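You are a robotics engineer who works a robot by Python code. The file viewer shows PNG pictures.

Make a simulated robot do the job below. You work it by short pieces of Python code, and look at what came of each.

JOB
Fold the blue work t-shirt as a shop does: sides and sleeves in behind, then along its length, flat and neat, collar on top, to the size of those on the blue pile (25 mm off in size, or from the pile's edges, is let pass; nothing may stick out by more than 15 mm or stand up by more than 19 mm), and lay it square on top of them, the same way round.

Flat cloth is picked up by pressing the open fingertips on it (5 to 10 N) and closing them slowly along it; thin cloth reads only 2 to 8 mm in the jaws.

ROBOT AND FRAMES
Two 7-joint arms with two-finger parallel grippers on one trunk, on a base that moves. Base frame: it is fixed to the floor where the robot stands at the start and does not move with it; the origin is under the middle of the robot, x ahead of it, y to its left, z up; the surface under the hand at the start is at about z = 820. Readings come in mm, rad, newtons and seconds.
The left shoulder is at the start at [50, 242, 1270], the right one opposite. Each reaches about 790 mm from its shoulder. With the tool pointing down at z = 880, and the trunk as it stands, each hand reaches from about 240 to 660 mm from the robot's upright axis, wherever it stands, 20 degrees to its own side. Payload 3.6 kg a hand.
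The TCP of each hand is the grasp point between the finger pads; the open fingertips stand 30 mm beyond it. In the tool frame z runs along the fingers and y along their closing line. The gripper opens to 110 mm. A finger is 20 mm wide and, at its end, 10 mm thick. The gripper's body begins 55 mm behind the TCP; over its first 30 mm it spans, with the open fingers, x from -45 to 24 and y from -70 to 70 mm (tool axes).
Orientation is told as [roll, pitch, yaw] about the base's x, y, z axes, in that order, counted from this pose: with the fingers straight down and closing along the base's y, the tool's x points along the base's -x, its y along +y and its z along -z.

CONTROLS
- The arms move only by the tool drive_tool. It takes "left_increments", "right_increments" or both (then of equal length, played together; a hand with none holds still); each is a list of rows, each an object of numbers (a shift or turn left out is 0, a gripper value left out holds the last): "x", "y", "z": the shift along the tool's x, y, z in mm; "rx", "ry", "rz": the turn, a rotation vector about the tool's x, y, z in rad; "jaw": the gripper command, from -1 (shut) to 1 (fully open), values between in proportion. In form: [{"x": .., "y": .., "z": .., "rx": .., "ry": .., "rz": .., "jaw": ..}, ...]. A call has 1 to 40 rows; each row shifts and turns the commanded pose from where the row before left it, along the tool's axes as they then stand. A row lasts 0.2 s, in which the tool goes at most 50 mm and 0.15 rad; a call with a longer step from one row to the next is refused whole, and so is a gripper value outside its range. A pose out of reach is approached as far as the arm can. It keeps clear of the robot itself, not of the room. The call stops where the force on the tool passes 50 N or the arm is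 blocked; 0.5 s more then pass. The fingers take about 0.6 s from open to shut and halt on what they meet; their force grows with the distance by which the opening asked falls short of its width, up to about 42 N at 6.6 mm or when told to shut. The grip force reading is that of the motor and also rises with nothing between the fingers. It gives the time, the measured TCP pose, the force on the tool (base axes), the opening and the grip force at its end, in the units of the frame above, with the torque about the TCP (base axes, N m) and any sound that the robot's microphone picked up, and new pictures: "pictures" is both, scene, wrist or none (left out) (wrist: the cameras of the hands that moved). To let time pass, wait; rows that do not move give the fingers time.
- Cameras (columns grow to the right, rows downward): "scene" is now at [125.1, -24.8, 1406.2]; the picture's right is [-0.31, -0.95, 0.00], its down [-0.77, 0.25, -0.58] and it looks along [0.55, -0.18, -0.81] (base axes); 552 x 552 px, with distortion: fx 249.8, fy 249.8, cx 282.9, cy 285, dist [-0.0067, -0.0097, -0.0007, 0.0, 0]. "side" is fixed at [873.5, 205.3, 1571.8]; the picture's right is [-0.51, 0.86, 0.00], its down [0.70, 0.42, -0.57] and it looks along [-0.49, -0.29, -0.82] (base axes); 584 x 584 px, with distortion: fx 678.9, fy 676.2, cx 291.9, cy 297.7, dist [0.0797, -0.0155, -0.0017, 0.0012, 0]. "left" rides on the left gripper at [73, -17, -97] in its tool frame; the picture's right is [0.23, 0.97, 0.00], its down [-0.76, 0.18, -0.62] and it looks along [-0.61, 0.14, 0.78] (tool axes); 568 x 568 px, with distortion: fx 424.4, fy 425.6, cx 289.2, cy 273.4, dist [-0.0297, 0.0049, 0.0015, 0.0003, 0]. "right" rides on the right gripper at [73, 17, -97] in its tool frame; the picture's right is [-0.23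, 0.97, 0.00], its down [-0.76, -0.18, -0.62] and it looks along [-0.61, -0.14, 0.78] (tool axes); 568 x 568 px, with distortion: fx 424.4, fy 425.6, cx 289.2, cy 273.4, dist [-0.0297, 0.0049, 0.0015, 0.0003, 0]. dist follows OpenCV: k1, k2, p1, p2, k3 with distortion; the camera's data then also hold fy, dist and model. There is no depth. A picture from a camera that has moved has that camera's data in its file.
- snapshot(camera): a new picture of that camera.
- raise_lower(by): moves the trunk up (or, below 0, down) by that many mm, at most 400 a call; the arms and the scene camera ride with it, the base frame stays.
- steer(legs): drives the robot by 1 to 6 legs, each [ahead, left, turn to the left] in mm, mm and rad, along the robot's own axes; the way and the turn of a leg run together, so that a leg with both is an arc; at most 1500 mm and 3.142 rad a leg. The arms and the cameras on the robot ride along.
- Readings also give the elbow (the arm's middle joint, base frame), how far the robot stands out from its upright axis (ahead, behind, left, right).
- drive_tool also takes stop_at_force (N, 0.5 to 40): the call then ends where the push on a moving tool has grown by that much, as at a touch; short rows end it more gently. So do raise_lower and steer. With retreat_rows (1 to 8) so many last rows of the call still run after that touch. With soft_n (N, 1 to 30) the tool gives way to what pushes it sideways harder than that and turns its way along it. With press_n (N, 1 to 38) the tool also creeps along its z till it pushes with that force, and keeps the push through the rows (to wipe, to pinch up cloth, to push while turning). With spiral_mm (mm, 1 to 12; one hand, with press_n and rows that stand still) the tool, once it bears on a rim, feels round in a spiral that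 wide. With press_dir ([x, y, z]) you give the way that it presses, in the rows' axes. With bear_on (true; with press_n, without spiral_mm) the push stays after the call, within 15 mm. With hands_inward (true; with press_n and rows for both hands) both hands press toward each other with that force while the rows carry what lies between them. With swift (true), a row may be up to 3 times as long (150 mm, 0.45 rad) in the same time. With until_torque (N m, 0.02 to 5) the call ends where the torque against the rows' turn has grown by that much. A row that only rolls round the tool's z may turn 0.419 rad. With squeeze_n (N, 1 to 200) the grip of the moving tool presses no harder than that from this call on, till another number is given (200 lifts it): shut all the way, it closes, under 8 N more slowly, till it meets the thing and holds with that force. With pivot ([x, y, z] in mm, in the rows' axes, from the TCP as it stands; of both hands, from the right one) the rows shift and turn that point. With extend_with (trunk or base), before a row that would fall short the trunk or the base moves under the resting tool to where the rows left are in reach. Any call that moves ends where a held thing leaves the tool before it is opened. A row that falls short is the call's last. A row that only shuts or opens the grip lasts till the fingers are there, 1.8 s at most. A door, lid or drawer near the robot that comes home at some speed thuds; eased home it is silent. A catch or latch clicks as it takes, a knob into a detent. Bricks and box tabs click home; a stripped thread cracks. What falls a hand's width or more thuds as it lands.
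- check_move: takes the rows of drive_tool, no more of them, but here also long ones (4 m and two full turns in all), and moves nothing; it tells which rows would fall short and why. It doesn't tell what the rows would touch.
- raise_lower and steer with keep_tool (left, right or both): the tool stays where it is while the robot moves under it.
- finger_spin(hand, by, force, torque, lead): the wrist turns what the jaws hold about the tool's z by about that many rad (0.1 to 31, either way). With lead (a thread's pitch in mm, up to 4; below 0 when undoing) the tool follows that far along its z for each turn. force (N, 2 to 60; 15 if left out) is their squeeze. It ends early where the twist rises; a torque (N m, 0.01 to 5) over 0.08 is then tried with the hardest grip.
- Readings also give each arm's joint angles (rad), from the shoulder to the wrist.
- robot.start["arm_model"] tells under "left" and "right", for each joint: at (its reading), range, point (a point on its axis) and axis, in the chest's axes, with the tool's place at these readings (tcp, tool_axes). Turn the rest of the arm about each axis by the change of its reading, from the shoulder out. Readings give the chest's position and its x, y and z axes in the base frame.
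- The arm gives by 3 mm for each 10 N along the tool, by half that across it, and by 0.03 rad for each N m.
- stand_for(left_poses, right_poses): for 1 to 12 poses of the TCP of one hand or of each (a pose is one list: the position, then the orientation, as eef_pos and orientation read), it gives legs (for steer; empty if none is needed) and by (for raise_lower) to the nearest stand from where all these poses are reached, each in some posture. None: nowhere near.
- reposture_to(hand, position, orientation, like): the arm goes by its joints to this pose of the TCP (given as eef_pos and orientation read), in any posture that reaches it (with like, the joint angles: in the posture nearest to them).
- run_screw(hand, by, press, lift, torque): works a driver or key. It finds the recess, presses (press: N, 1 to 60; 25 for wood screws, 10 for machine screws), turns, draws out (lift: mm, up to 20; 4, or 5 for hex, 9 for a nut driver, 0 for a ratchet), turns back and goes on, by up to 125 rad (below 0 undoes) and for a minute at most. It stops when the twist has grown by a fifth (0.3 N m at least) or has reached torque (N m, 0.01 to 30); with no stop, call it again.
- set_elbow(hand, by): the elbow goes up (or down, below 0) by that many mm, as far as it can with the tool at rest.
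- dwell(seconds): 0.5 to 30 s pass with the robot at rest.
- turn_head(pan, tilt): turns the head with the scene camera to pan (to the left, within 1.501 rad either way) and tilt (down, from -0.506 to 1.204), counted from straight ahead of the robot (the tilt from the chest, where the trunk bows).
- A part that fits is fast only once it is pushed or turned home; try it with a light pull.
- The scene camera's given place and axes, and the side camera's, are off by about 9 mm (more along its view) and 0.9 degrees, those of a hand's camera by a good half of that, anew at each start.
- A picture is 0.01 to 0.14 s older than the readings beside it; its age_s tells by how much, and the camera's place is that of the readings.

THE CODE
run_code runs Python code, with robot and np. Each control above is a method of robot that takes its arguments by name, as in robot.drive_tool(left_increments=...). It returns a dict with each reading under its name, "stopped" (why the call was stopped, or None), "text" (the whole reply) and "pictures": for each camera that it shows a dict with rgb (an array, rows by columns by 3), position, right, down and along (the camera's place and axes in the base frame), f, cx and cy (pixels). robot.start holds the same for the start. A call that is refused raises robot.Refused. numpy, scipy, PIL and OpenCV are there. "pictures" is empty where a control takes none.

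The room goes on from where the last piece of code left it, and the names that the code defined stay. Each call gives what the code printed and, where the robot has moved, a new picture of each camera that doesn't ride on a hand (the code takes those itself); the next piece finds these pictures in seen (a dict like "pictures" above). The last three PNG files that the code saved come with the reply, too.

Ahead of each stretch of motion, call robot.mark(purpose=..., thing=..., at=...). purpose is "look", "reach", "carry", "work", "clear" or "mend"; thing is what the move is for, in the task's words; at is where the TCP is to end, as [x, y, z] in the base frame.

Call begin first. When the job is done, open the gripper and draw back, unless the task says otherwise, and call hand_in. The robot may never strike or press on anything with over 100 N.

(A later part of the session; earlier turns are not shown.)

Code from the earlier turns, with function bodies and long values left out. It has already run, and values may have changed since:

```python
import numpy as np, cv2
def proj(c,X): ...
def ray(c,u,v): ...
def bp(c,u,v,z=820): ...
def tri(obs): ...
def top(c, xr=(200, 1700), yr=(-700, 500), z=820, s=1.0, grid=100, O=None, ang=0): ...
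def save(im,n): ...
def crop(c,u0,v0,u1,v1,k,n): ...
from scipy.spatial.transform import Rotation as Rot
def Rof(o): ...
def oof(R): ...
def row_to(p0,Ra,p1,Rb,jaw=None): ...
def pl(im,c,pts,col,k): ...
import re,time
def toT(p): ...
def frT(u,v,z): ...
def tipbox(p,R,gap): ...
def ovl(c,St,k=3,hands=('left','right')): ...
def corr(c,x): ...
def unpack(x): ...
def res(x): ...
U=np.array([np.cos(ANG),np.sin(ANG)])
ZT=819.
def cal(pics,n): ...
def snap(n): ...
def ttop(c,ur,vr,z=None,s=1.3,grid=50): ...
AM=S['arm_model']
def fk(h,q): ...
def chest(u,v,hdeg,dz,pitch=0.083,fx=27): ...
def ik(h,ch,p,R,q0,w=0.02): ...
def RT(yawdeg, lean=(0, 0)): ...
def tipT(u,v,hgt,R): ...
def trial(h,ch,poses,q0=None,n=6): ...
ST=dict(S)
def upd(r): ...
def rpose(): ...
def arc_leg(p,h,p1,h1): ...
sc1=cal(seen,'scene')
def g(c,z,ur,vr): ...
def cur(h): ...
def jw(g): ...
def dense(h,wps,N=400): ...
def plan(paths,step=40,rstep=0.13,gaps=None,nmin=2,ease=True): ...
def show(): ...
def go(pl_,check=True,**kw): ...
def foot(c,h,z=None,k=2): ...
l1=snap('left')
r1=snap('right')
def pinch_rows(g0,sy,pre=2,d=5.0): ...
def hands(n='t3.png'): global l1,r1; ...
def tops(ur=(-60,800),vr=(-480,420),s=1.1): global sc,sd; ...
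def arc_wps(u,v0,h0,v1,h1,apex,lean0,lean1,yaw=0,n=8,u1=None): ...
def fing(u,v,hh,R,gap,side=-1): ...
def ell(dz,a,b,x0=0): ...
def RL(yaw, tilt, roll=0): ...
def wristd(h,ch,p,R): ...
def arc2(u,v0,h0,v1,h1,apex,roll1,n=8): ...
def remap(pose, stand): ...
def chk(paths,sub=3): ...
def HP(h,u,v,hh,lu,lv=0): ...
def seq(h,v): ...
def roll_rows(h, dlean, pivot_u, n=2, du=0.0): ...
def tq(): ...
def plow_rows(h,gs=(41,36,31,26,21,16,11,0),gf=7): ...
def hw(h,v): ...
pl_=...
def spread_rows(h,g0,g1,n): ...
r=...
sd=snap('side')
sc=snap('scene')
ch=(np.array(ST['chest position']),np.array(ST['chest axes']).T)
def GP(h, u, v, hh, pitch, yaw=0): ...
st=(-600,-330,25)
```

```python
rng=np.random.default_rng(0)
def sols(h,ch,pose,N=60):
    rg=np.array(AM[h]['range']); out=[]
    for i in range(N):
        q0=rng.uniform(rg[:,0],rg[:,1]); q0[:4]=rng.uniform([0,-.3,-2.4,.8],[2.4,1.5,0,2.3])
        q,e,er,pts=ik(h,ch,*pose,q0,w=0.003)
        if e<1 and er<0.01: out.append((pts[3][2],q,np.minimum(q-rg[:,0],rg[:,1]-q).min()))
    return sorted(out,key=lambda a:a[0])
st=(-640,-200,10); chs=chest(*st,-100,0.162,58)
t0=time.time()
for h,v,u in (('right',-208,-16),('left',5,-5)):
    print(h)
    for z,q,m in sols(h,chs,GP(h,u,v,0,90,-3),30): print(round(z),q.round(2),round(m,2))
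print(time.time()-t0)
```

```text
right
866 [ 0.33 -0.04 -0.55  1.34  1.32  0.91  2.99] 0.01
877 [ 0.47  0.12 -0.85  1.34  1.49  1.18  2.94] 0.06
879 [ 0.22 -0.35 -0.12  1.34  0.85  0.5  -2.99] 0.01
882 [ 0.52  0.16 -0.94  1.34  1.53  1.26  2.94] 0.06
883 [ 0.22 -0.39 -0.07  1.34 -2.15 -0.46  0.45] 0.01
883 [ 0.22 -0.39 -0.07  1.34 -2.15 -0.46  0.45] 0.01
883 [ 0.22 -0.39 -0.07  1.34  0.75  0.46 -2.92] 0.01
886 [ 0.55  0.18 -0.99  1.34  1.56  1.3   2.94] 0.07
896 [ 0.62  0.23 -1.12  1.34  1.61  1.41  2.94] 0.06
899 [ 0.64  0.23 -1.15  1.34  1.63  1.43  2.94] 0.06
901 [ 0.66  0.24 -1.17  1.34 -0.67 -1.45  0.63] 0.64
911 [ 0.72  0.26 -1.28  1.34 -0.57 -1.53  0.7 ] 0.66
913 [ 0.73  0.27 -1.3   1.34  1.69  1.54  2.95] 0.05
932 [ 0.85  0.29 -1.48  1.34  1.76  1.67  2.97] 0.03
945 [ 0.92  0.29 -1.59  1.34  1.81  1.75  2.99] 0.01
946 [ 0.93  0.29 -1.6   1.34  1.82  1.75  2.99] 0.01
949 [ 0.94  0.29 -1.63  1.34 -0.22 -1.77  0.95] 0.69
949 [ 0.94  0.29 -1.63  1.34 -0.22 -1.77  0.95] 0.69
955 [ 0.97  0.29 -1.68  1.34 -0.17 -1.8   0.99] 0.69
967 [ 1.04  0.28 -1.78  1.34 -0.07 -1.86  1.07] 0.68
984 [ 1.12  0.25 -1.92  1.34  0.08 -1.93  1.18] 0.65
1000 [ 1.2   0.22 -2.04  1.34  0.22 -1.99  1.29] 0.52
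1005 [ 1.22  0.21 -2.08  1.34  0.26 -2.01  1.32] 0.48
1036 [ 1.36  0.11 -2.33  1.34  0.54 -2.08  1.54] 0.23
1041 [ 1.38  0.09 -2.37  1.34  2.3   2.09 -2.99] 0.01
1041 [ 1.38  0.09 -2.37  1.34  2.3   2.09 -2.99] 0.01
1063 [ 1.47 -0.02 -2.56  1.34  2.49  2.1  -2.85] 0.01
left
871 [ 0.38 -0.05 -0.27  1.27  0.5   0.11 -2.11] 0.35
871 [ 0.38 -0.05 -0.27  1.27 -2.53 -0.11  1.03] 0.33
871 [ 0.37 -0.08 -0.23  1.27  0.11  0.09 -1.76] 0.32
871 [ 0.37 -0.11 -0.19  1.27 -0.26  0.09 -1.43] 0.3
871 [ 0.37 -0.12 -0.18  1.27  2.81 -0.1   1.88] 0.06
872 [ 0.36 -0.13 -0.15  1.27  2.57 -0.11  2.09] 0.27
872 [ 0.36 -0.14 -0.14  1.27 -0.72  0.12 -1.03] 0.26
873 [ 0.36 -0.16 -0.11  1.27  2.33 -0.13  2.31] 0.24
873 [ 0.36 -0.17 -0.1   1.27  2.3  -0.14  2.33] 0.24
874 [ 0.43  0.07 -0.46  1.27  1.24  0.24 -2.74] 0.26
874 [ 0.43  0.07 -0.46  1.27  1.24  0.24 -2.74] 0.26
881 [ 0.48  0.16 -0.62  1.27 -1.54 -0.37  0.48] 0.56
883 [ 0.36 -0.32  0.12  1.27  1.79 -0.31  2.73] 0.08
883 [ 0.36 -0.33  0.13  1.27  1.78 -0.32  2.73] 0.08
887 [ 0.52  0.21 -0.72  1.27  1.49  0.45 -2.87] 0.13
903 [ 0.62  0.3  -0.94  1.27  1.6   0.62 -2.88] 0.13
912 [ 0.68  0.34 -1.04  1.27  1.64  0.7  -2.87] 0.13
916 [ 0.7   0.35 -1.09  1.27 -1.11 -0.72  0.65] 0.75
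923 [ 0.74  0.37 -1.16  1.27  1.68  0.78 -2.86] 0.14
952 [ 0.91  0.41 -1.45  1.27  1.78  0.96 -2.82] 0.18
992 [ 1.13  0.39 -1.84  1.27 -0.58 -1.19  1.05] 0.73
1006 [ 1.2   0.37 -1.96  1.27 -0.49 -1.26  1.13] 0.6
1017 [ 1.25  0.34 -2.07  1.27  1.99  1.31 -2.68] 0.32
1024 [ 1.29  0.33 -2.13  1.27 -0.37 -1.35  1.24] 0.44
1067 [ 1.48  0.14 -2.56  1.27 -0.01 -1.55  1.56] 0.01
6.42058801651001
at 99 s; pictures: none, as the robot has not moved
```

```python
st=(-585,-175,8); chs=chest(*st,-100,0.162,58)
def trial2(h,ch,poses,q0,n=4):
    q,e,er,pts=ik(h,ch,*poses[0],np.array(q0,float),w=0.01); print(h,'start',q.round(2),round(e,1),'elbow',toT(pts[3]).round(),round(pts[3][2]))
    return trial(h,ch,poses[1:],q,n)
Q={}
for h,v,u,q0 in (('left',5,-5,[0.75,0.4,-1.15,1.6,-1.0,-0.8,0.6]),('right',-208,-16,[0.75,0.3,-1.3,1.6,-0.6,-1.4,0.7])):
    W=[GP(h,u-60,v,100,90,-3),GP(h,u-60,v,0,90,-3),GP(h,u,v,0,90,-3),GP(h,u+10,v,100,65,-3),GP(h,u+40,v,250,35,-3),GP(h,u+50,v,370,22,-3),GP(h,u-100,v,430,5,-3)]
    Q[h]=trial2(h,chs,W,q0); print([round(wristd(h,chs,*w)) for w in W])
st2=(985,-358,90); ch2=chest(*st2,-100,0.162,58)
for h,u in (('left',860),('right',1074)):
    W=[GP(h,u,100,430,5,90),GP(h,u,0,350,5,90),GP(h,u,130,200,0,90),GP(h,u,235,65,-8,90)]
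    trial2(h,ch2,W,Q[h]); print([round(wristd(h,ch2,*w)) for w in W])
crop(sc1,340,170,552,330,6,'t1.png')
```

```text
left start [ 0.57  0.64 -1.13  2.04 -0.59 -1.14  0.25] 0.0 elbow [-450.  254.] 929
left [-95.   7.] 819 q [ 0.51  0.56 -1.21  1.71 -0.93 -1.07  0.58] err 0.0 0.0 elbow [-458.  230.] 909
left [-35.   7.] 819 q [ 0.63  0.47 -1.2   1.52 -0.93 -0.96  0.6 ] err 0.0 0.0 elbow [-418.  210.] 914
left [-22.   6.] 932 q [ 0.95  0.58 -1.15  1.95  0.34 -1.33 -0.05] err 0.0 0.0 elbow [-361.  251.] 983
left [18.  6.] 1094 q [ 1.52  0.38 -1.    1.59  1.55 -2.01 -0.13] err 0.0 0.0 elbow [-262.  207.] 1121
left [34.  6.] 1217 q [ 1.91  0.15 -1.    0.98  2.   -2.32 -0.18] err 0.0 0.0 elbow [-244.  140.] 1238
left [-108.    5.] 1279 q [ 2.36  0.39 -1.56  1.33  2.85 -2.32  0.11] err 4.9 0.056 elbow [-315.  199.] 1345
[363, 438, 476, 386, 463, 557, 519]
right start [ 0.53  0.39 -1.22  2.01 -0.51 -1.81  0.39] 0.0 elbow [-346. -480.] 893
right [-106. -206.] 819 q [ 0.48  0.36 -1.3   1.68 -0.66 -1.71  0.66] err 0.0 0.0 elbow [-362. -471.] 884
right [ -46. -206.] 819 q [ 0.6   0.33 -1.27  1.54 -0.62 -1.6   0.66] err 0.0 0.0 elbow [-329. -459.] 897
right [ -33. -207.] 932 q [ 0.68  0.31 -0.93  2.    0.18 -1.88  0.11] err 0.0 0.0 elbow [-301. -452.] 912
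right [   7. -207.] 1094 q [ 1.04 -0.39 -0.13  1.74  0.77 -2.84 -0.14] err 0.0 0.0 elbow [-255. -249.] 1008
right [  23. -207.] 1217 q [ 1.72 -0.39  0.23  0.93  0.78 -2.85 -0.08] err 47.2 0.017 elbow [-202. -251.] 1192
right [-119. -208.] 1279 q [ 2.63 -0.39  2.56  0.67 -1.11 -2.85 -0.09] err 73.3 0.224 elbow [-290. -272.] 1384
[371, 444, 472, 374, 432, 522, 494]
left start [ 2.48  0.5  -1.64  1.56  2.85 -2.18  0.29] 8.6 elbow [619. -68.] 1362
left [860.  -3.] 1199 q [ 2.56  0.63 -1.71  2.05  2.85 -1.92  0.42] err 0.2 0.0 elbow [582. -95.] 1363
left [860. 130.] 1049 q [ 2.07  0.54 -1.79  1.74  2.41 -1.79  0.14] err 0.0 0.0 elbow [608. -12.] 1256
left [860. 239.] 914 q [ 1.7   0.23 -1.78  0.93  2.33 -1.8  -0.33] err 0.0 0.0 elbow [701.  29.] 1153
[484, 361, 433, 563]
right start [ 2.62 -0.39  2.56  0.64 -1.08 -2.85 -0.25] 77.1 elbow [1122.  -77.] 1382
right [1074.   -3.] 1199 q [ 2.96 -0.39  2.56  1.77 -1.61 -2.11 -1.53] err 135.5 0.519 elbow [1122. -158.] 1437
right [1074.  130.] 1049 q [ 1.87 -0.37  2.56  0.04 -1.29 -2.78 -0.01] err 132.0 0.376 elbow [1130.   17.] 1186
right [1074.  239.] 914 q [ 1.62 -0.29  2.22  0.04 -1.54 -2.02 -0.65] err 71.8 0.074 elbow [1160.   21.] 1118
[494, 374, 444, 571]
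at 99 s; pictures: t1.png
```

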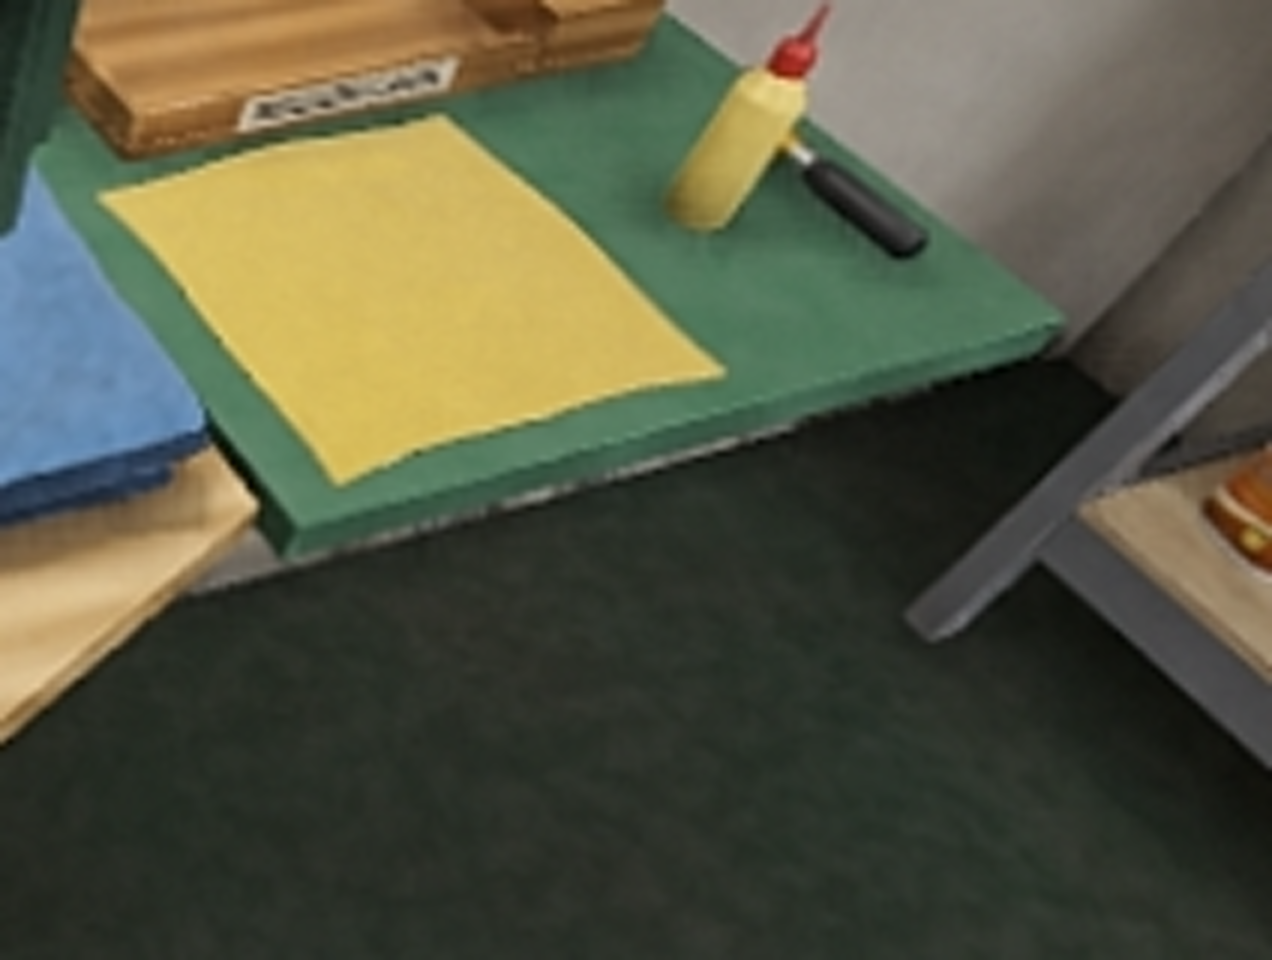

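```python
st=(-585,-175,8)
Wl=[HP('left',21,-35,50,0),HP('left',25,-35,100,0)]
pL,RLv=remap(GP('left',-70,5,125,90,-3),st); Rm=Wl[-1][1]@Rot.from_rotvec(0.45*Rot.from_matrix(Wl[-1][1].T@RLv).as_rotvec()).as_matrix()
Wl+=[(tipT(50,-35,125,Rm),Rm),(pL,RLv)]
Wr=[HP('right',42,-185,50,0),HP('right',150,-215,100,0),HP('right',240,-245,120,0),HP('right',255,-250,125,0)]
pl_=plan(dict(left=Wl,right=Wr),gaps=dict(left=80,right=80),step=40,rstep=0.135)
print(len(pl_['left_increments']))
robot.mark(purpose='reach',thing='blue work t-shirt, folded, its overhanging collar end',at=GP('left',-5,5,0,90,-3)[0].tolist())
r=go(pl_)
sc=snap('scene'); sd=snap('side'); crop(sd,200,190,450,410,6,'t2.png'); crop(sc,220,220,470,400,6,'t1.png')
```

```text
20
left tip [ 74.9 -39.9] h 124.3 F [0.0, -0.6, 0.9] gap 80.2 grip 0.1 q [ 0.43  0.59 -0.94  2.14 -0.55 -1.05  0.01] elb [-322. -284.] 911.1
right tip [ 255.3 -249.4] h 124.1 F [-0.1, 0.0, 0.0] gap 79.9 grip 0.0 q [ 2.1   0.63 -2.    2.16 -1.85  1.46 -2.48] elb [ 486. -403.] 1254.0
stopped None t 103.3
["left joints allow a turn about the tool's z of: [4.538, -2.793]", "right joints allow a turn about the tool's z of: [6.109, -0.524]"]
at 103 s; pictures: scene, side, t2.png, t1.png
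```

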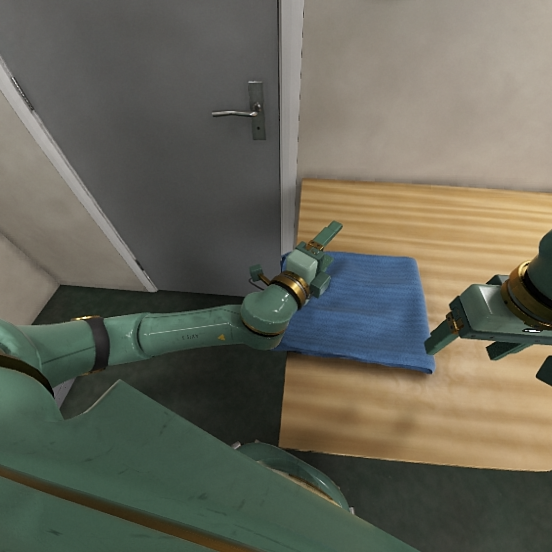

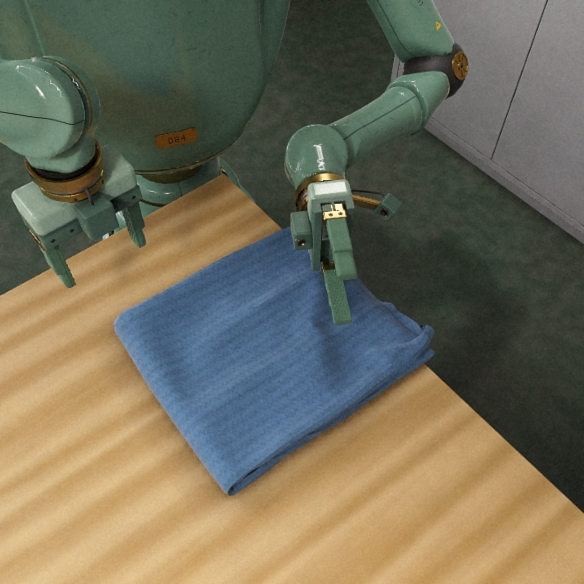

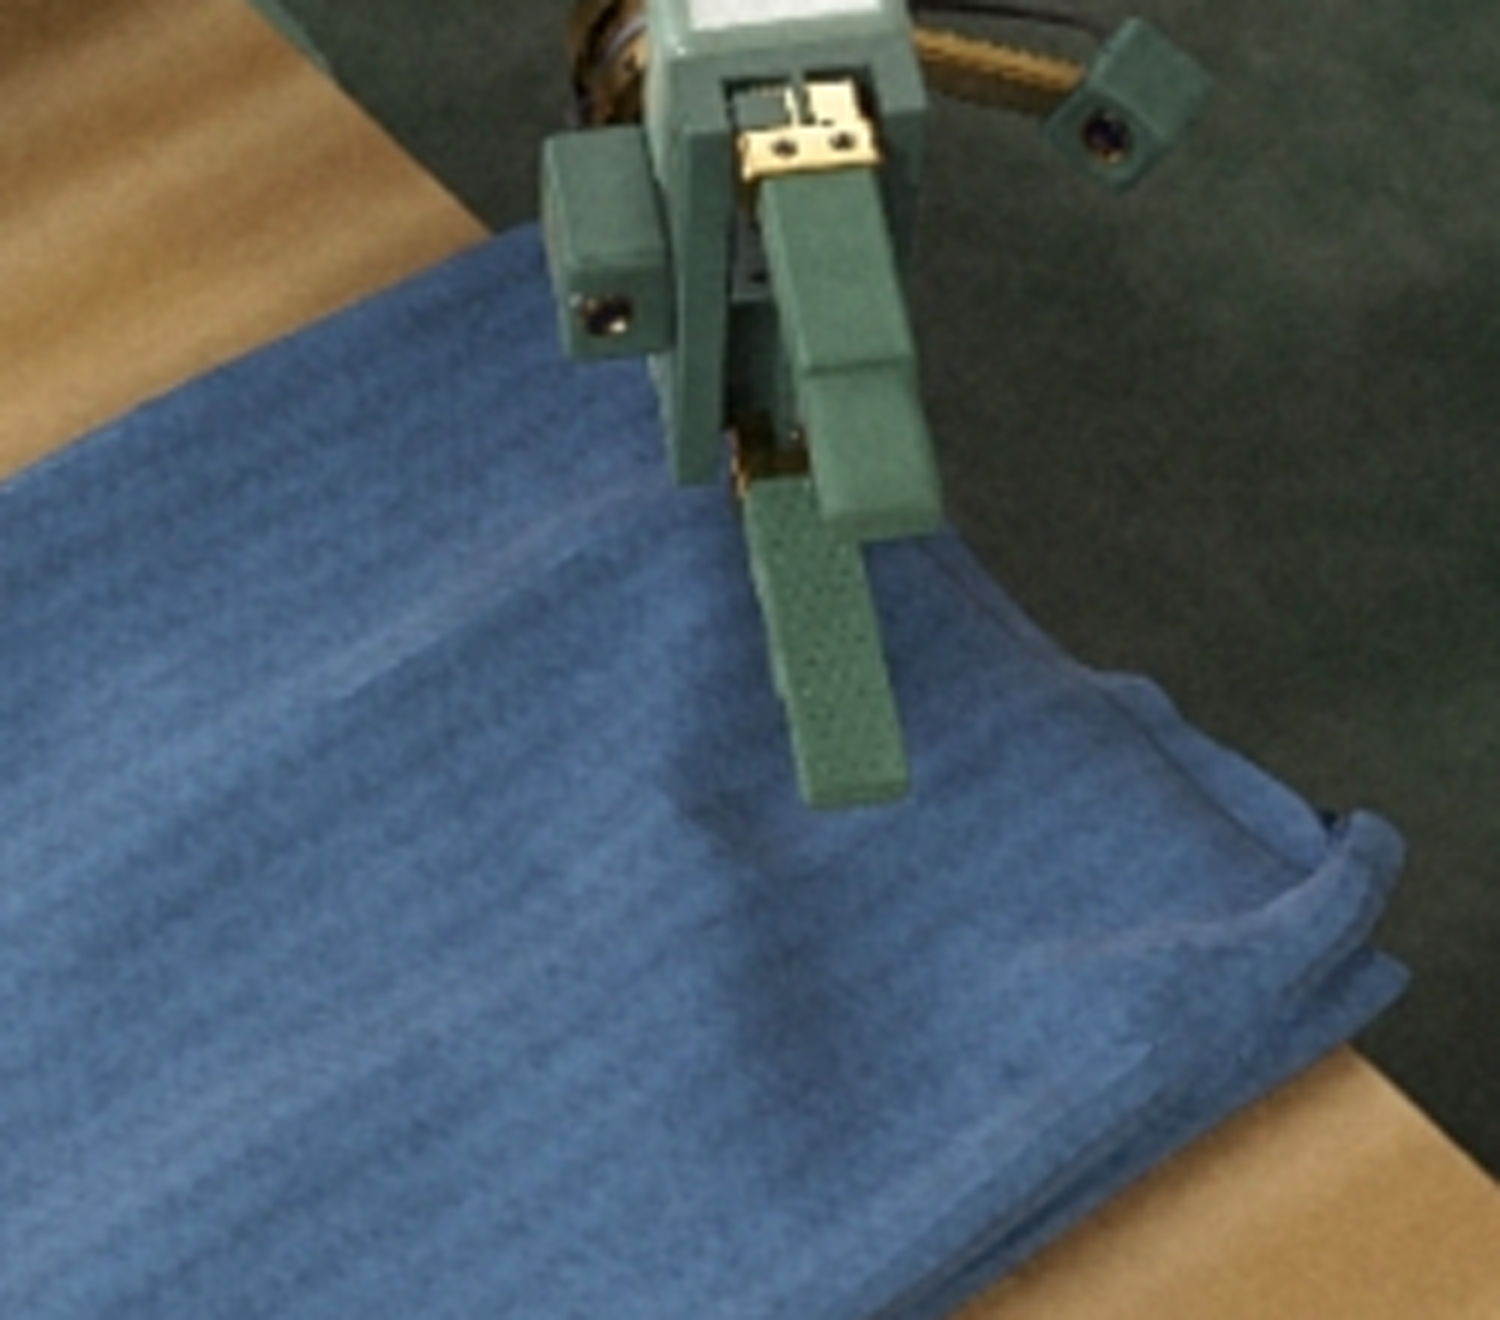

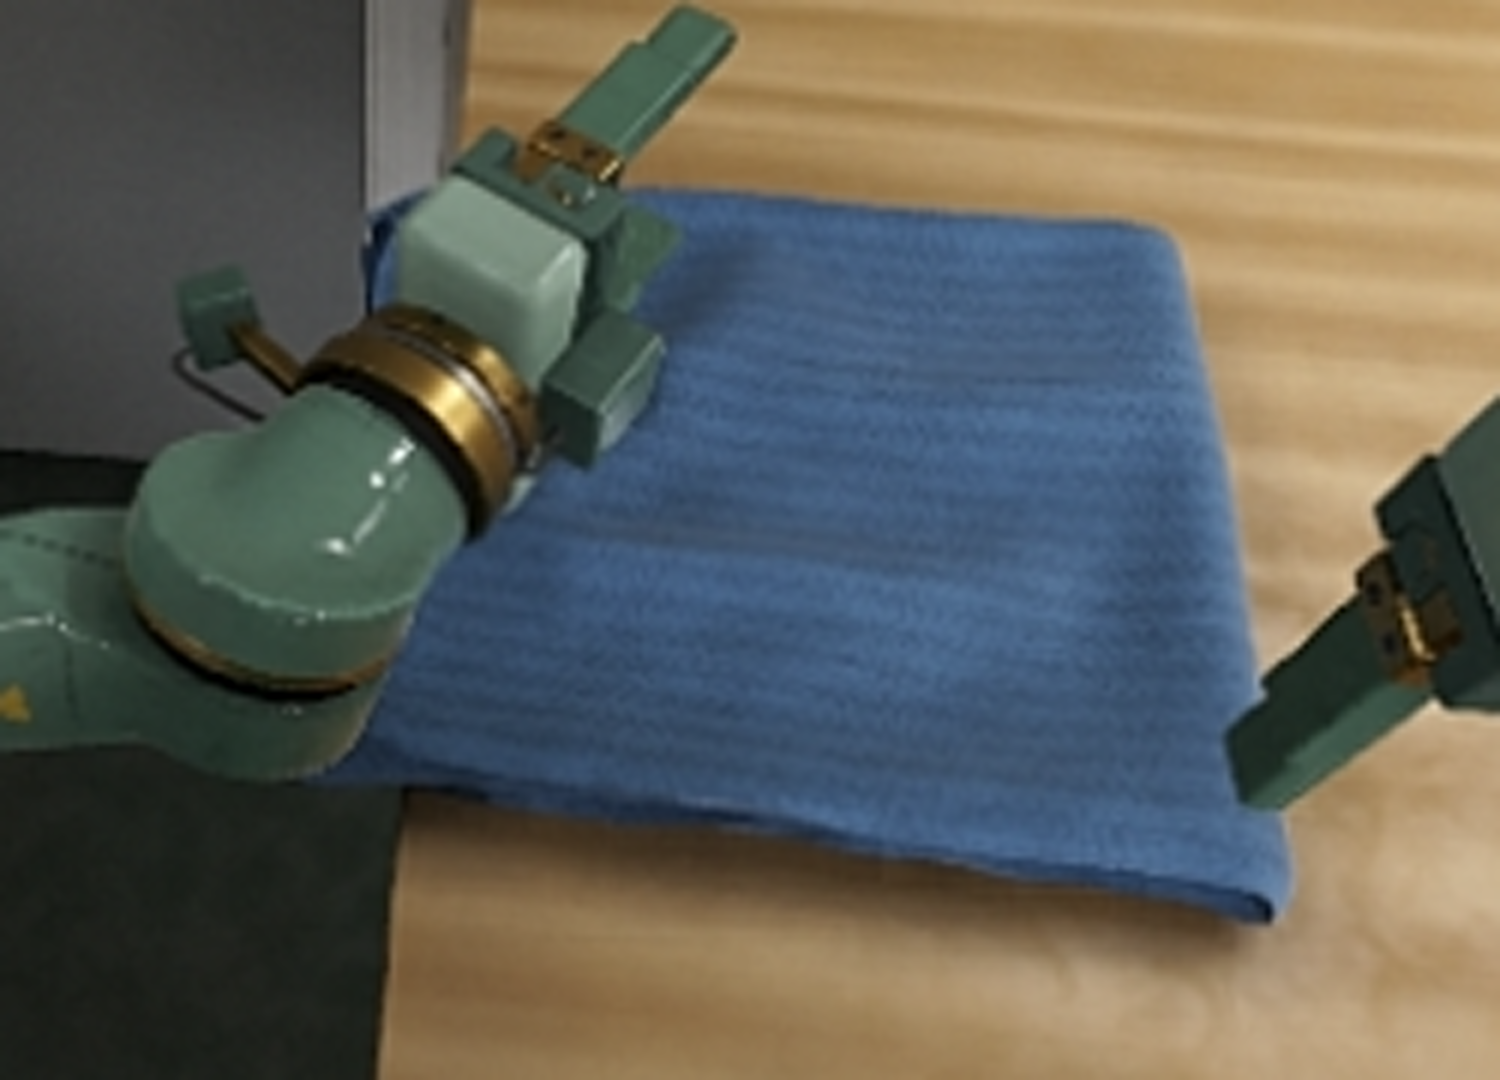

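```python
p,h=rpose()
r=upd(robot.steer(legs=[arc_leg(p,h,st[:2],np.radians(st[2]))])); print(r['stopped'],rpose()); show()
ch=(np.array(ST['chest position']),np.array(ST['chest axes']).T)
tgt=GP('right',-85,-204,115,90,-3)
qt,e,er,pts=ik('right',ch,*tgt,np.array([0.75,0.5,-1.45,2.05,-0.35,-1.9,0.5]),w=0.02); print(qt.round(2),e,toT(pts[3]).round(),pts[3][2])
q0=np.array(ST['right_joint angles'])
for s in np.linspace(0,1,9):
    a,b,pts=fk('right',q0+(qt-q0)*s); a=ch[1]@a+ch[0]; b=ch[1]@b; t=a+30*b[:,2]
    print(round(s,2),toT(t).round(),round(t[2]-ZT))
hands(); sc=snap('scene'); crop(sc,260,150,540,380,5,'t1.png')
```

```text
None (array([-583.029, -165.94 ]), np.float64(0.12932052114687156))
left tip [-70.5   7.6] h 124.3 F [-0.4, -0.3, 0.9] gap 80.2 grip 0.0 q [ 0.42  0.59 -0.94  2.14 -0.56 -1.05  0.02] elb [-470.  247.] 911.0
right tip [-172.9 -249.1] h 124.2 F [0.0, -0.1, -0.1] gap 79.9 grip 0.0 q [ 2.1   0.63 -2.    2.15 -1.85  1.46 -2.48] elb [-203. -525.] 1254.0
stopped None t 108.2
[ 0.67  0.43 -1.38  2.08 -0.33 -2.01  0.51] 0.0019390623084002345 [-316. -481.] 914.2936803571247
0.0 [-174. -249.] 124
0.12 [-217. -153.] 109
0.25 [-252.  -69.] 133
0.38 [-255.  -11.] 182
0.5 [-221.   12.] 228
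0.62 [-163.   -4.] 246
0.75 [-106.  -53.] 225
0.88 [ -76. -125.] 174
1.0 [ -85. -204.] 115
at 108 s; pictures: scene, side, t3.png, t1.png
```

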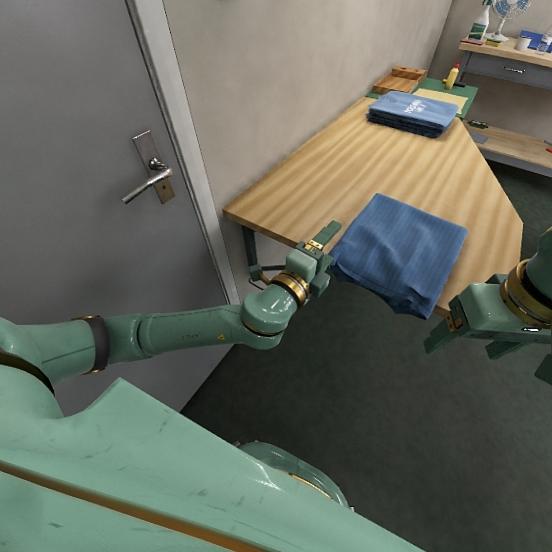

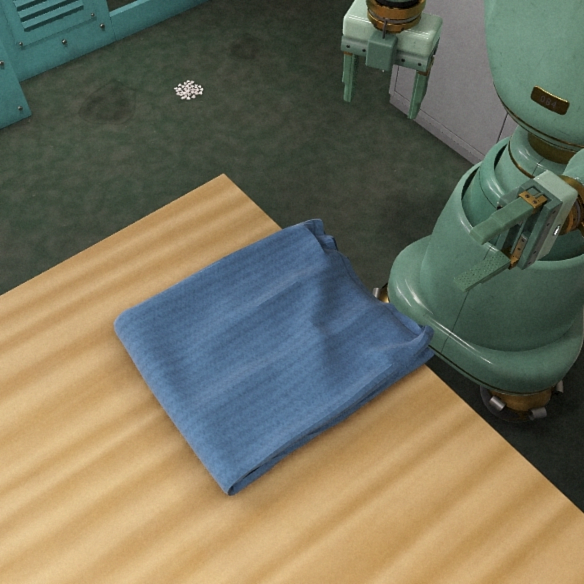

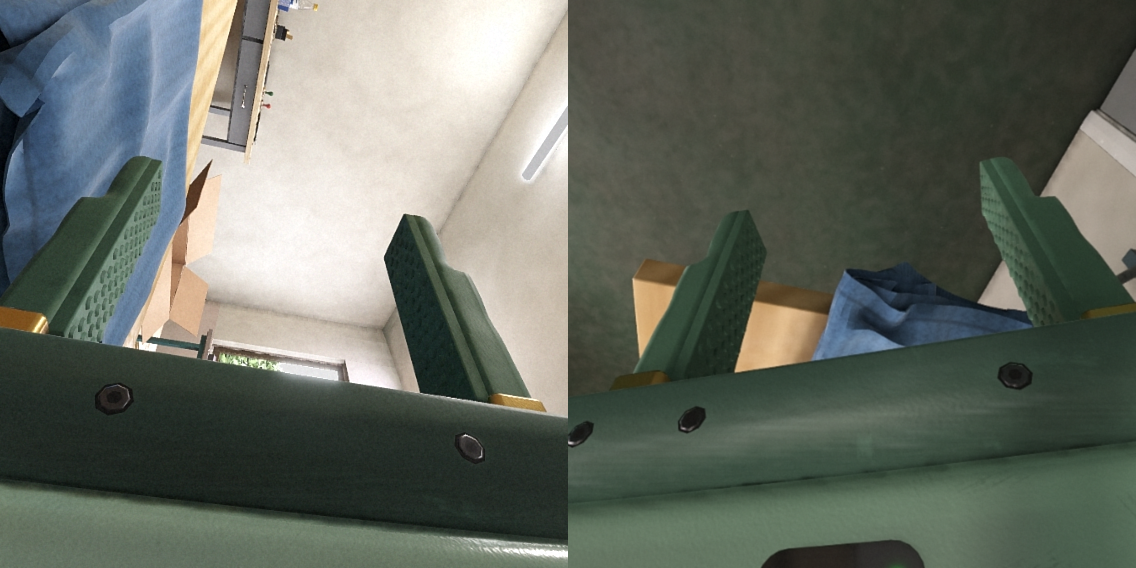

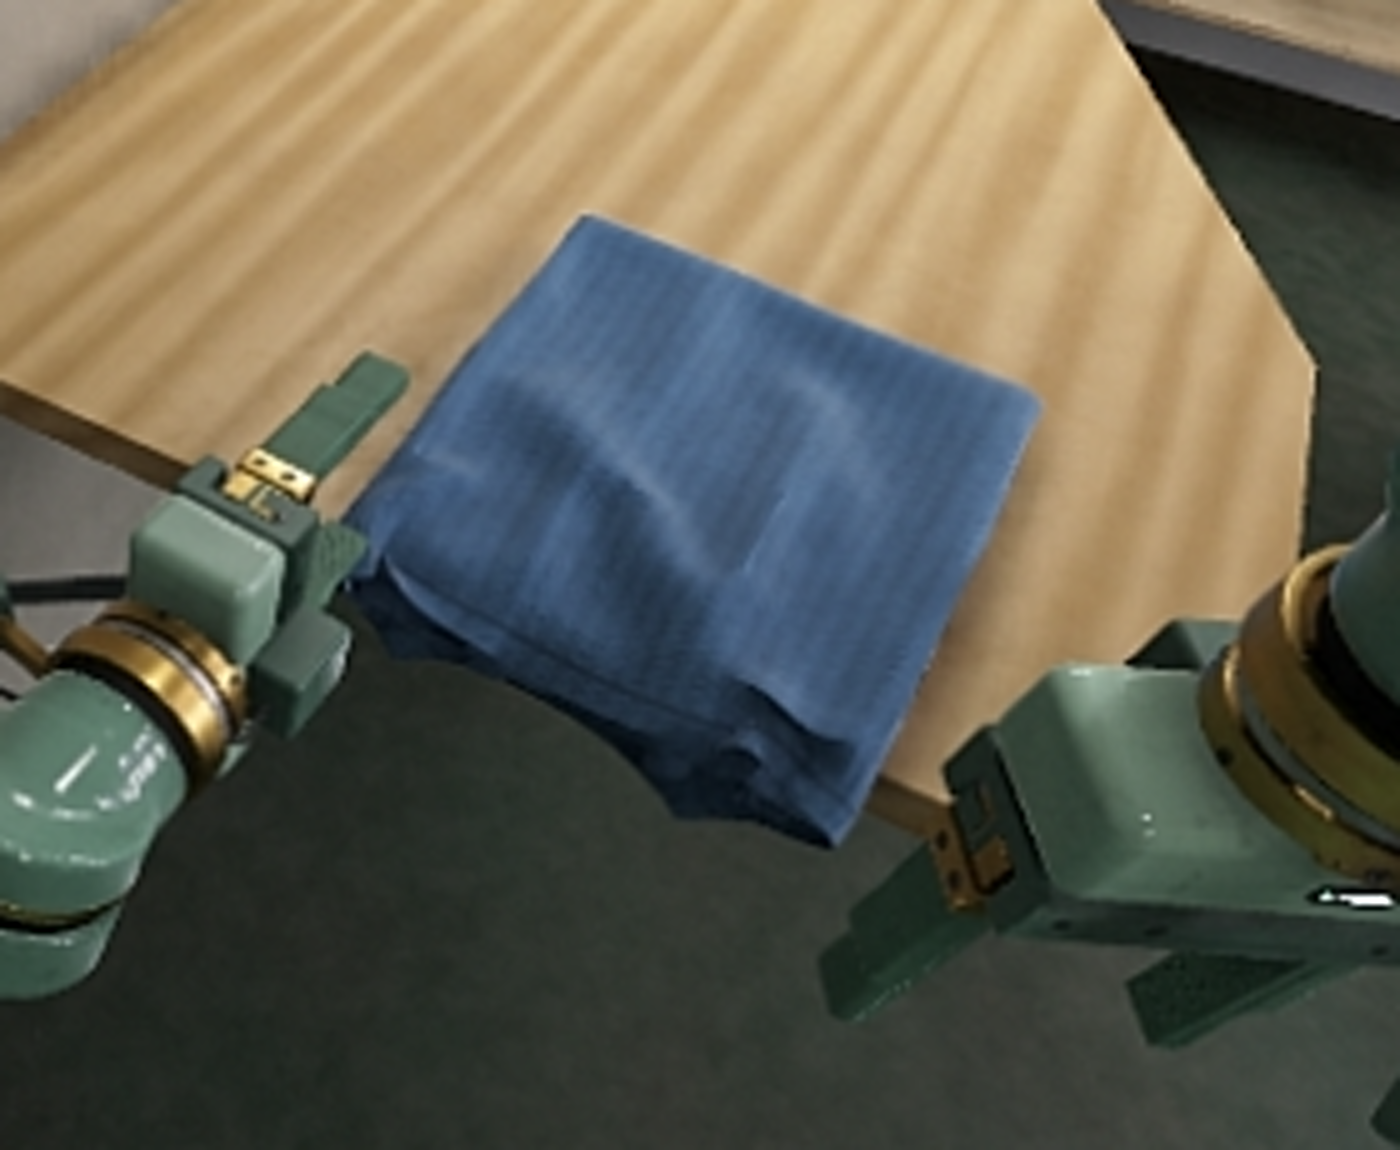

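```python
tgt=GP('right',-100,-235,140,90,-3)
qt,e,er,pts=ik('right',ch,*tgt,np.array([0.85,0.55,-1.55,2.1,-0.2,-2.0,0.5]),w=0.02); print(qt.round(2),e)
try:
    r=upd(robot.reposture_to(hand='right',position=tgt[0].tolist(),orientation=oof(tgt[1]).tolist(),like=qt.tolist())); show()
    print(r['text'][-300:])
except robot.Refused as ex: print('refused',ex)
```

```text
[ 0.72  0.54 -1.43  2.24 -0.22 -2.15  0.57] 0.003815471066860985
left tip [-70.4   7.2] h 124.7 F [-0.6, -0.2, 0.7] gap 80.2 grip 0.1 q [ 0.42  0.59 -0.94  2.14 -0.56 -1.04  0.02] elb [-470.  247.] 911.0
right tip [-100.9 -234.6] h 140.0 F [-0.6, -2.2, -3.2] gap 79.9 grip 0.1 q [ 1.14  0.52 -1.86  2.25  0.45 -2.72  1.26] elb [-228. -495.] 1004.1
stopped None t 113.2
1004.1]
trunk travel left (down, up): [-286.0, 477.0]
robot x, y, heading: [-188.5, 147.0, -0.218]
stands out: [530.0, 290.0, 470.0, 440.0]
chest position: [-131.9, 134.6, 1173.1]
chest axes: [[0.9635, -0.2145, -0.1603], [0.2173, 0.9761, 0.0], [0.1565, -0.0348, 0.9871]]
head pan, tilt: [0.45, 0.949]
at 113 s; pictures: scene, side
```

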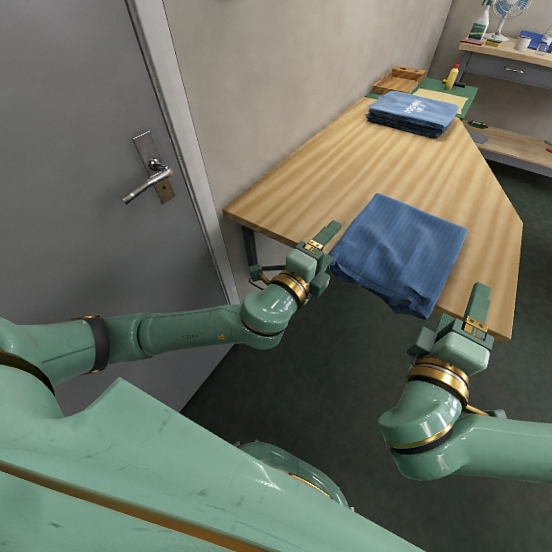

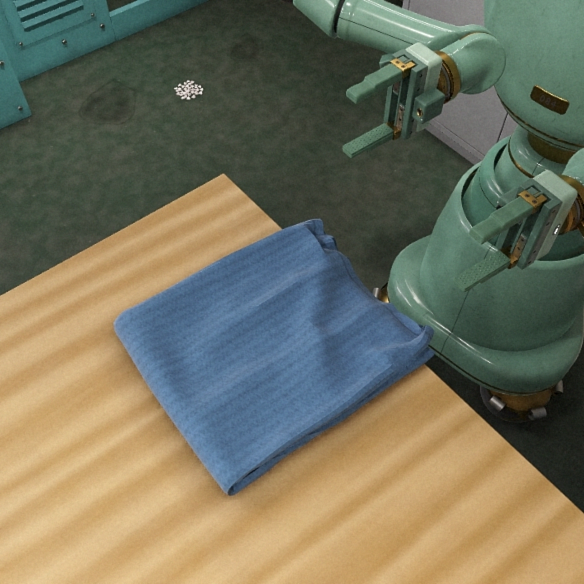

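```python
st2=(985,-358,90)
W={}
for h,v,u,u2 in (('left',5,-5,860),('right',-208,-16,1074)):
    W[h]=[GP(h,u-62,v,0,90,-3),GP(h,u,v,0,90,-3),GP(h,u+10,v,100,65,-3),GP(h,u+40,v,250,40,-3),GP(h,u+50,v,330,28,-3),GP(h,u-40,v,330,15,-3),
          remap(GP(h,u2,0,300,8,90),st2),remap(GP(h,u2,130,200,0,90),st2),remap(GP(h,u2,235,65,-8,90),st2)]
print(chk(W))
pl_=plan(dict(left=[GP('left',-72,7,70,90,-3),GP('left',-66,7,-3,90,-3)],right=[GP('right',-90,-218,70,90,-3),GP('right',-76,-206,-3,90,-3)]),step=30)
r=go(pl_)
hands()
save(np.hstack([np.rot90(cv2.resize(l1['rgb'],None,fx=1.6,fy=1.6,interpolation=cv2.INTER_CUBIC),1),np.rot90(cv2.resize(r1['rgb'],None,fx=1.6,fy=1.6,interpolation=cv2.INTER_CUBIC),-1)]).copy(),'t3.png')
sc=snap('scene'); sd=snap('side'); crop(sc,260,150,540,380,5,'t1.png')
```

```text
every row is in reach
left tip [-66.2   6.7] h -3.2 F [-0.5, -0.3, 0.8] gap 80.2 grip 0.0 q [ 0.35  0.49 -1.    1.71 -1.08 -0.91  0.48] elb [-485.  215.] 890.1
right tip [ -75.2 -206. ] h -3.2 F [-0.7, -2.3, -3.0] gap 79.9 grip 0.0 q [ 1.02  0.32 -2.    1.67  0.2  -2.38  1.37] elb [-245. -440.] 961.2
stopped None t 115.0
["left joints allow a turn about the tool's z of: [4.538, -2.618]", "right joints allow a turn about the tool's z of: [2.618, -5.236]"]
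at 115 s; pictures: scene, side, t3.png, t1.png
```

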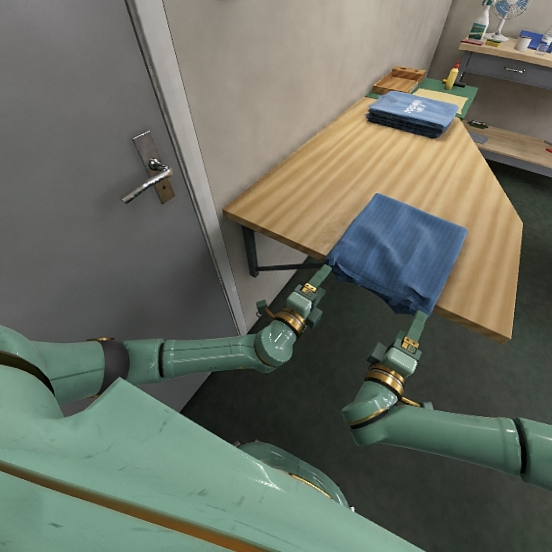

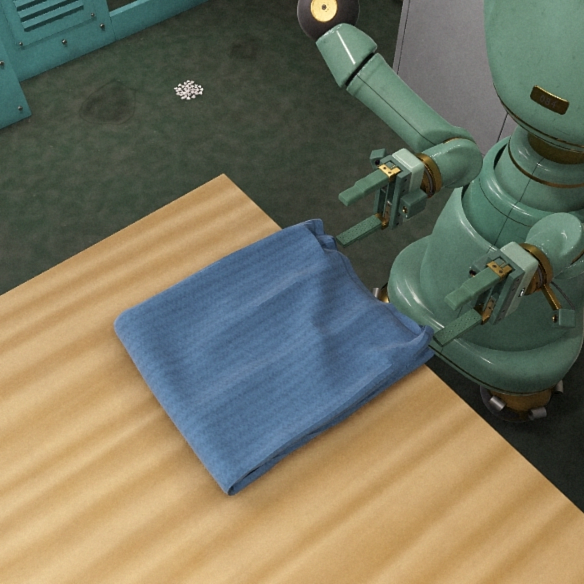

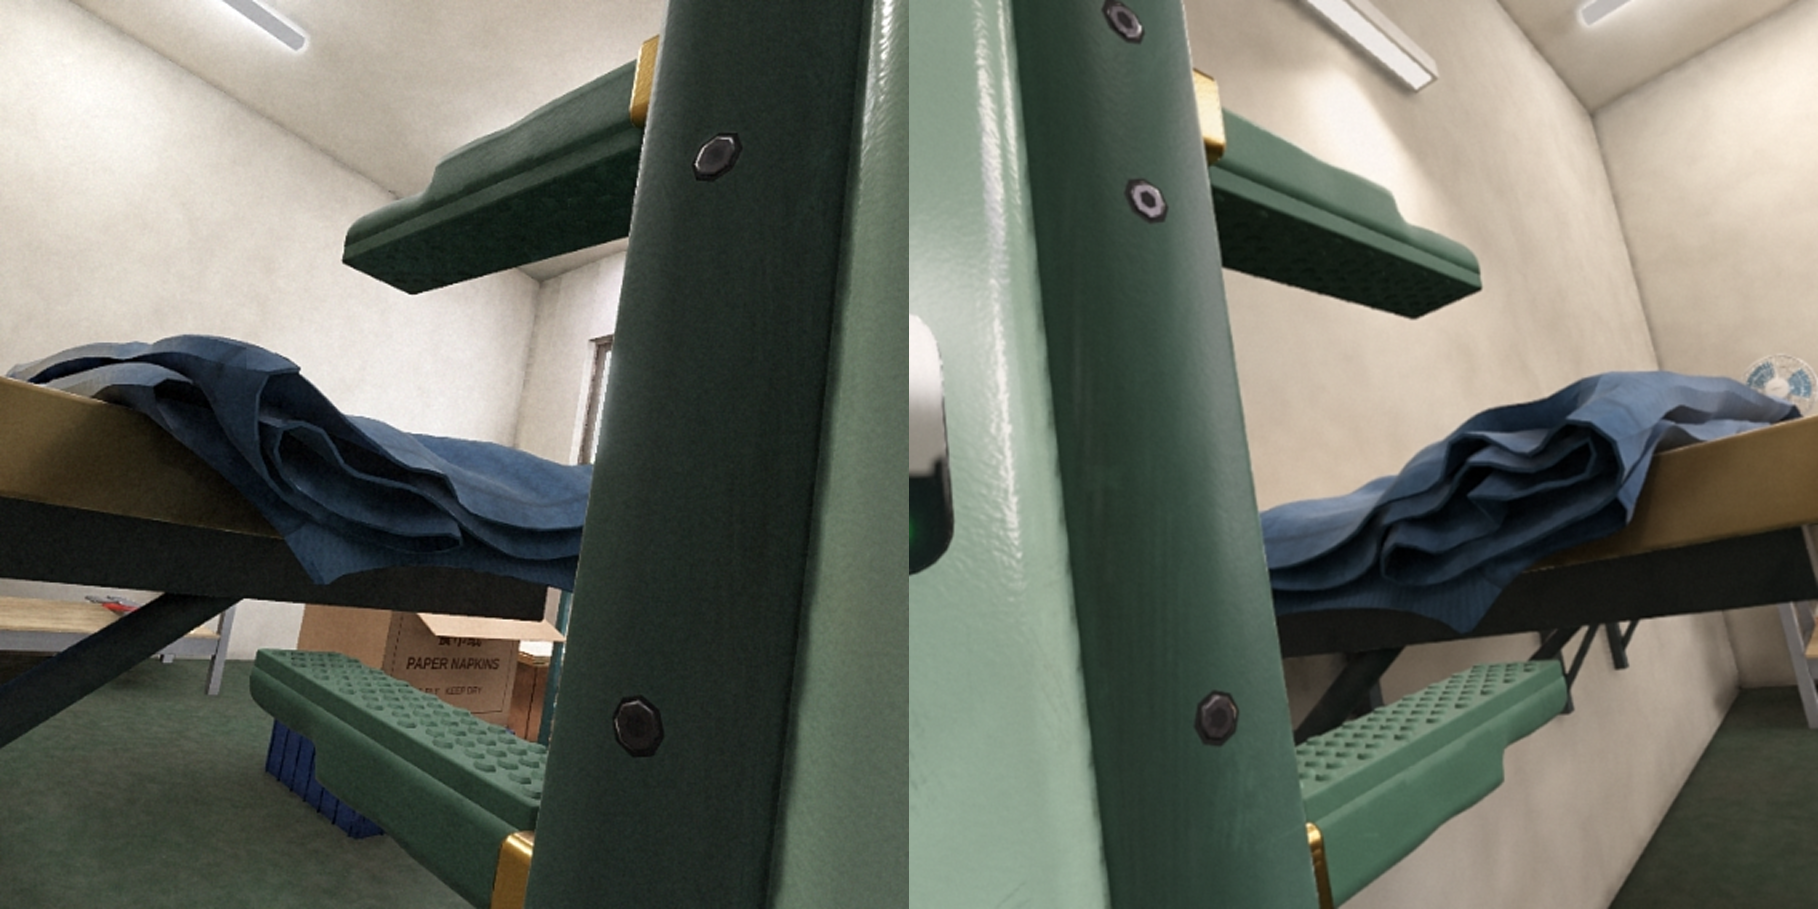

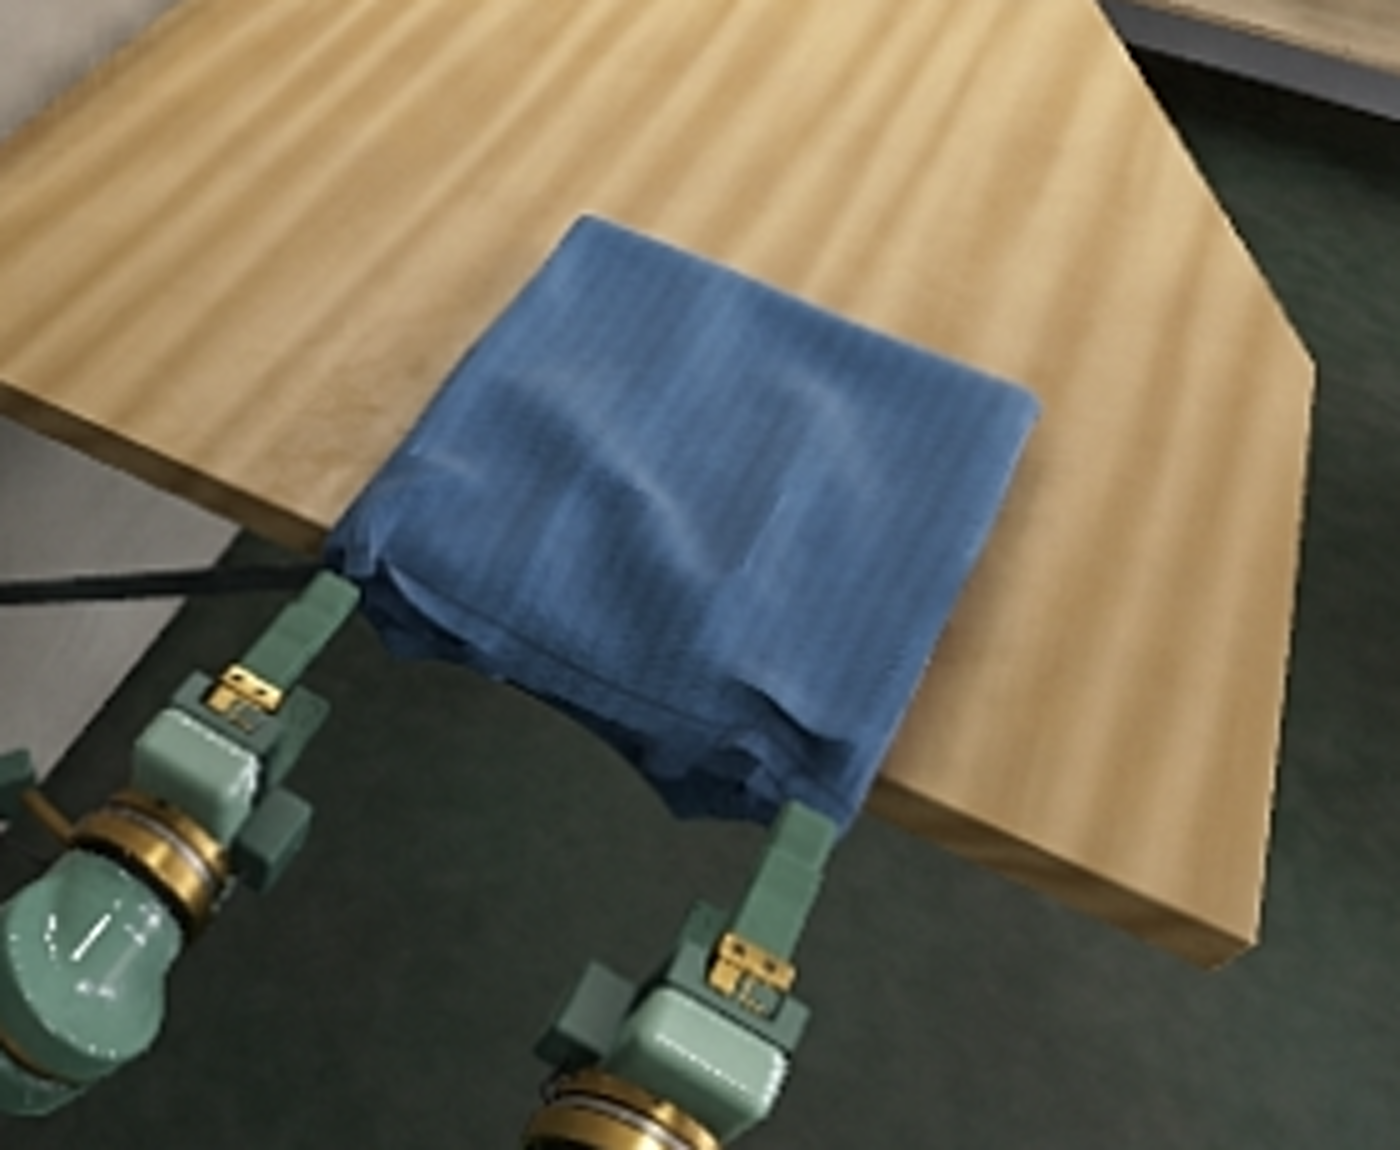

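```python
def T3(X): return np.r_[toT(X),X[2]-ZT].round(1)
Lp=lambda j,i:((908-i)/1.6,j/1.6); Rp=lambda j,i:(i/1.6,(908-(j-909))/1.6)
Sp=lambda a,b:(260+a/5,150+b/5)
for n,o in dict(farTip=[(l1,*Lp(325,583)),(sc,*Sp(396,658))],nearTip=[(r1,*Rp(1466,632)),(sc,*Sp(679,819))],farSh=[(l1,*Lp(156,390)),(sd,435,356)],nearSh=[(r1,*Rp(1628,522)),(sc,*Sp(834,847))],farHem=[(l1,*Lp(300,369)),(sd,432,327)]).items():
    X,e=tri(o); print(n,T3(X),e)
def view(c,rot,k=3):
    im=cv2.resize(np.ascontiguousarray(c['rgb']),None,fx=k,fy=k,interpolation=cv2.INTER_CUBIC)
    im=np.clip((im/255.)**0.6*255,0,255).astype(np.uint8)
    for hh in (0,-28): pl(im,c,[frT(0,v,ZT+hh) for v in np.arange(-390,390,10)],(255,0,0),k)
    for v in (6,-208):
        for dv in(-10,10): pl(im,c,[frT(-6,v+dv,ZT+z) for z in (-43,37)],(255,255,0),k); pl(im,c,[frT(u,v+dv,ZT) for u in (-6,-50)],(0,255,0),k)
    return np.rot90(im,rot).copy()
save(view(l1,1)[500:1300,0:1150],'t1.png'); save(view(r1,-1)[550:1350,600:],'t2.png')
```

```text
farTip [-27.9 -23.4 -37.5] [array([-3.3,  3.7]), array([-0.3, -0.8])]
nearTip [ -42.8 -178.   -39.1] [array([-1.2, -1.5]), array([-0.4,  0.1])]
farSh [-19.4  35.8   2.4] [array([-1.3, -7.6]), array([-0.7, -2.2])]
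nearSh [ -40.3 -232.   -15. ] [array([-10.3, -14.8]), array([-3.4, -0.1])]
farHem [-40.    8.8  14.8] [array([-1.3, -3.9]), array([-0.1, -1.3])]
at 115 s; pictures: t1.png, t2.png
```

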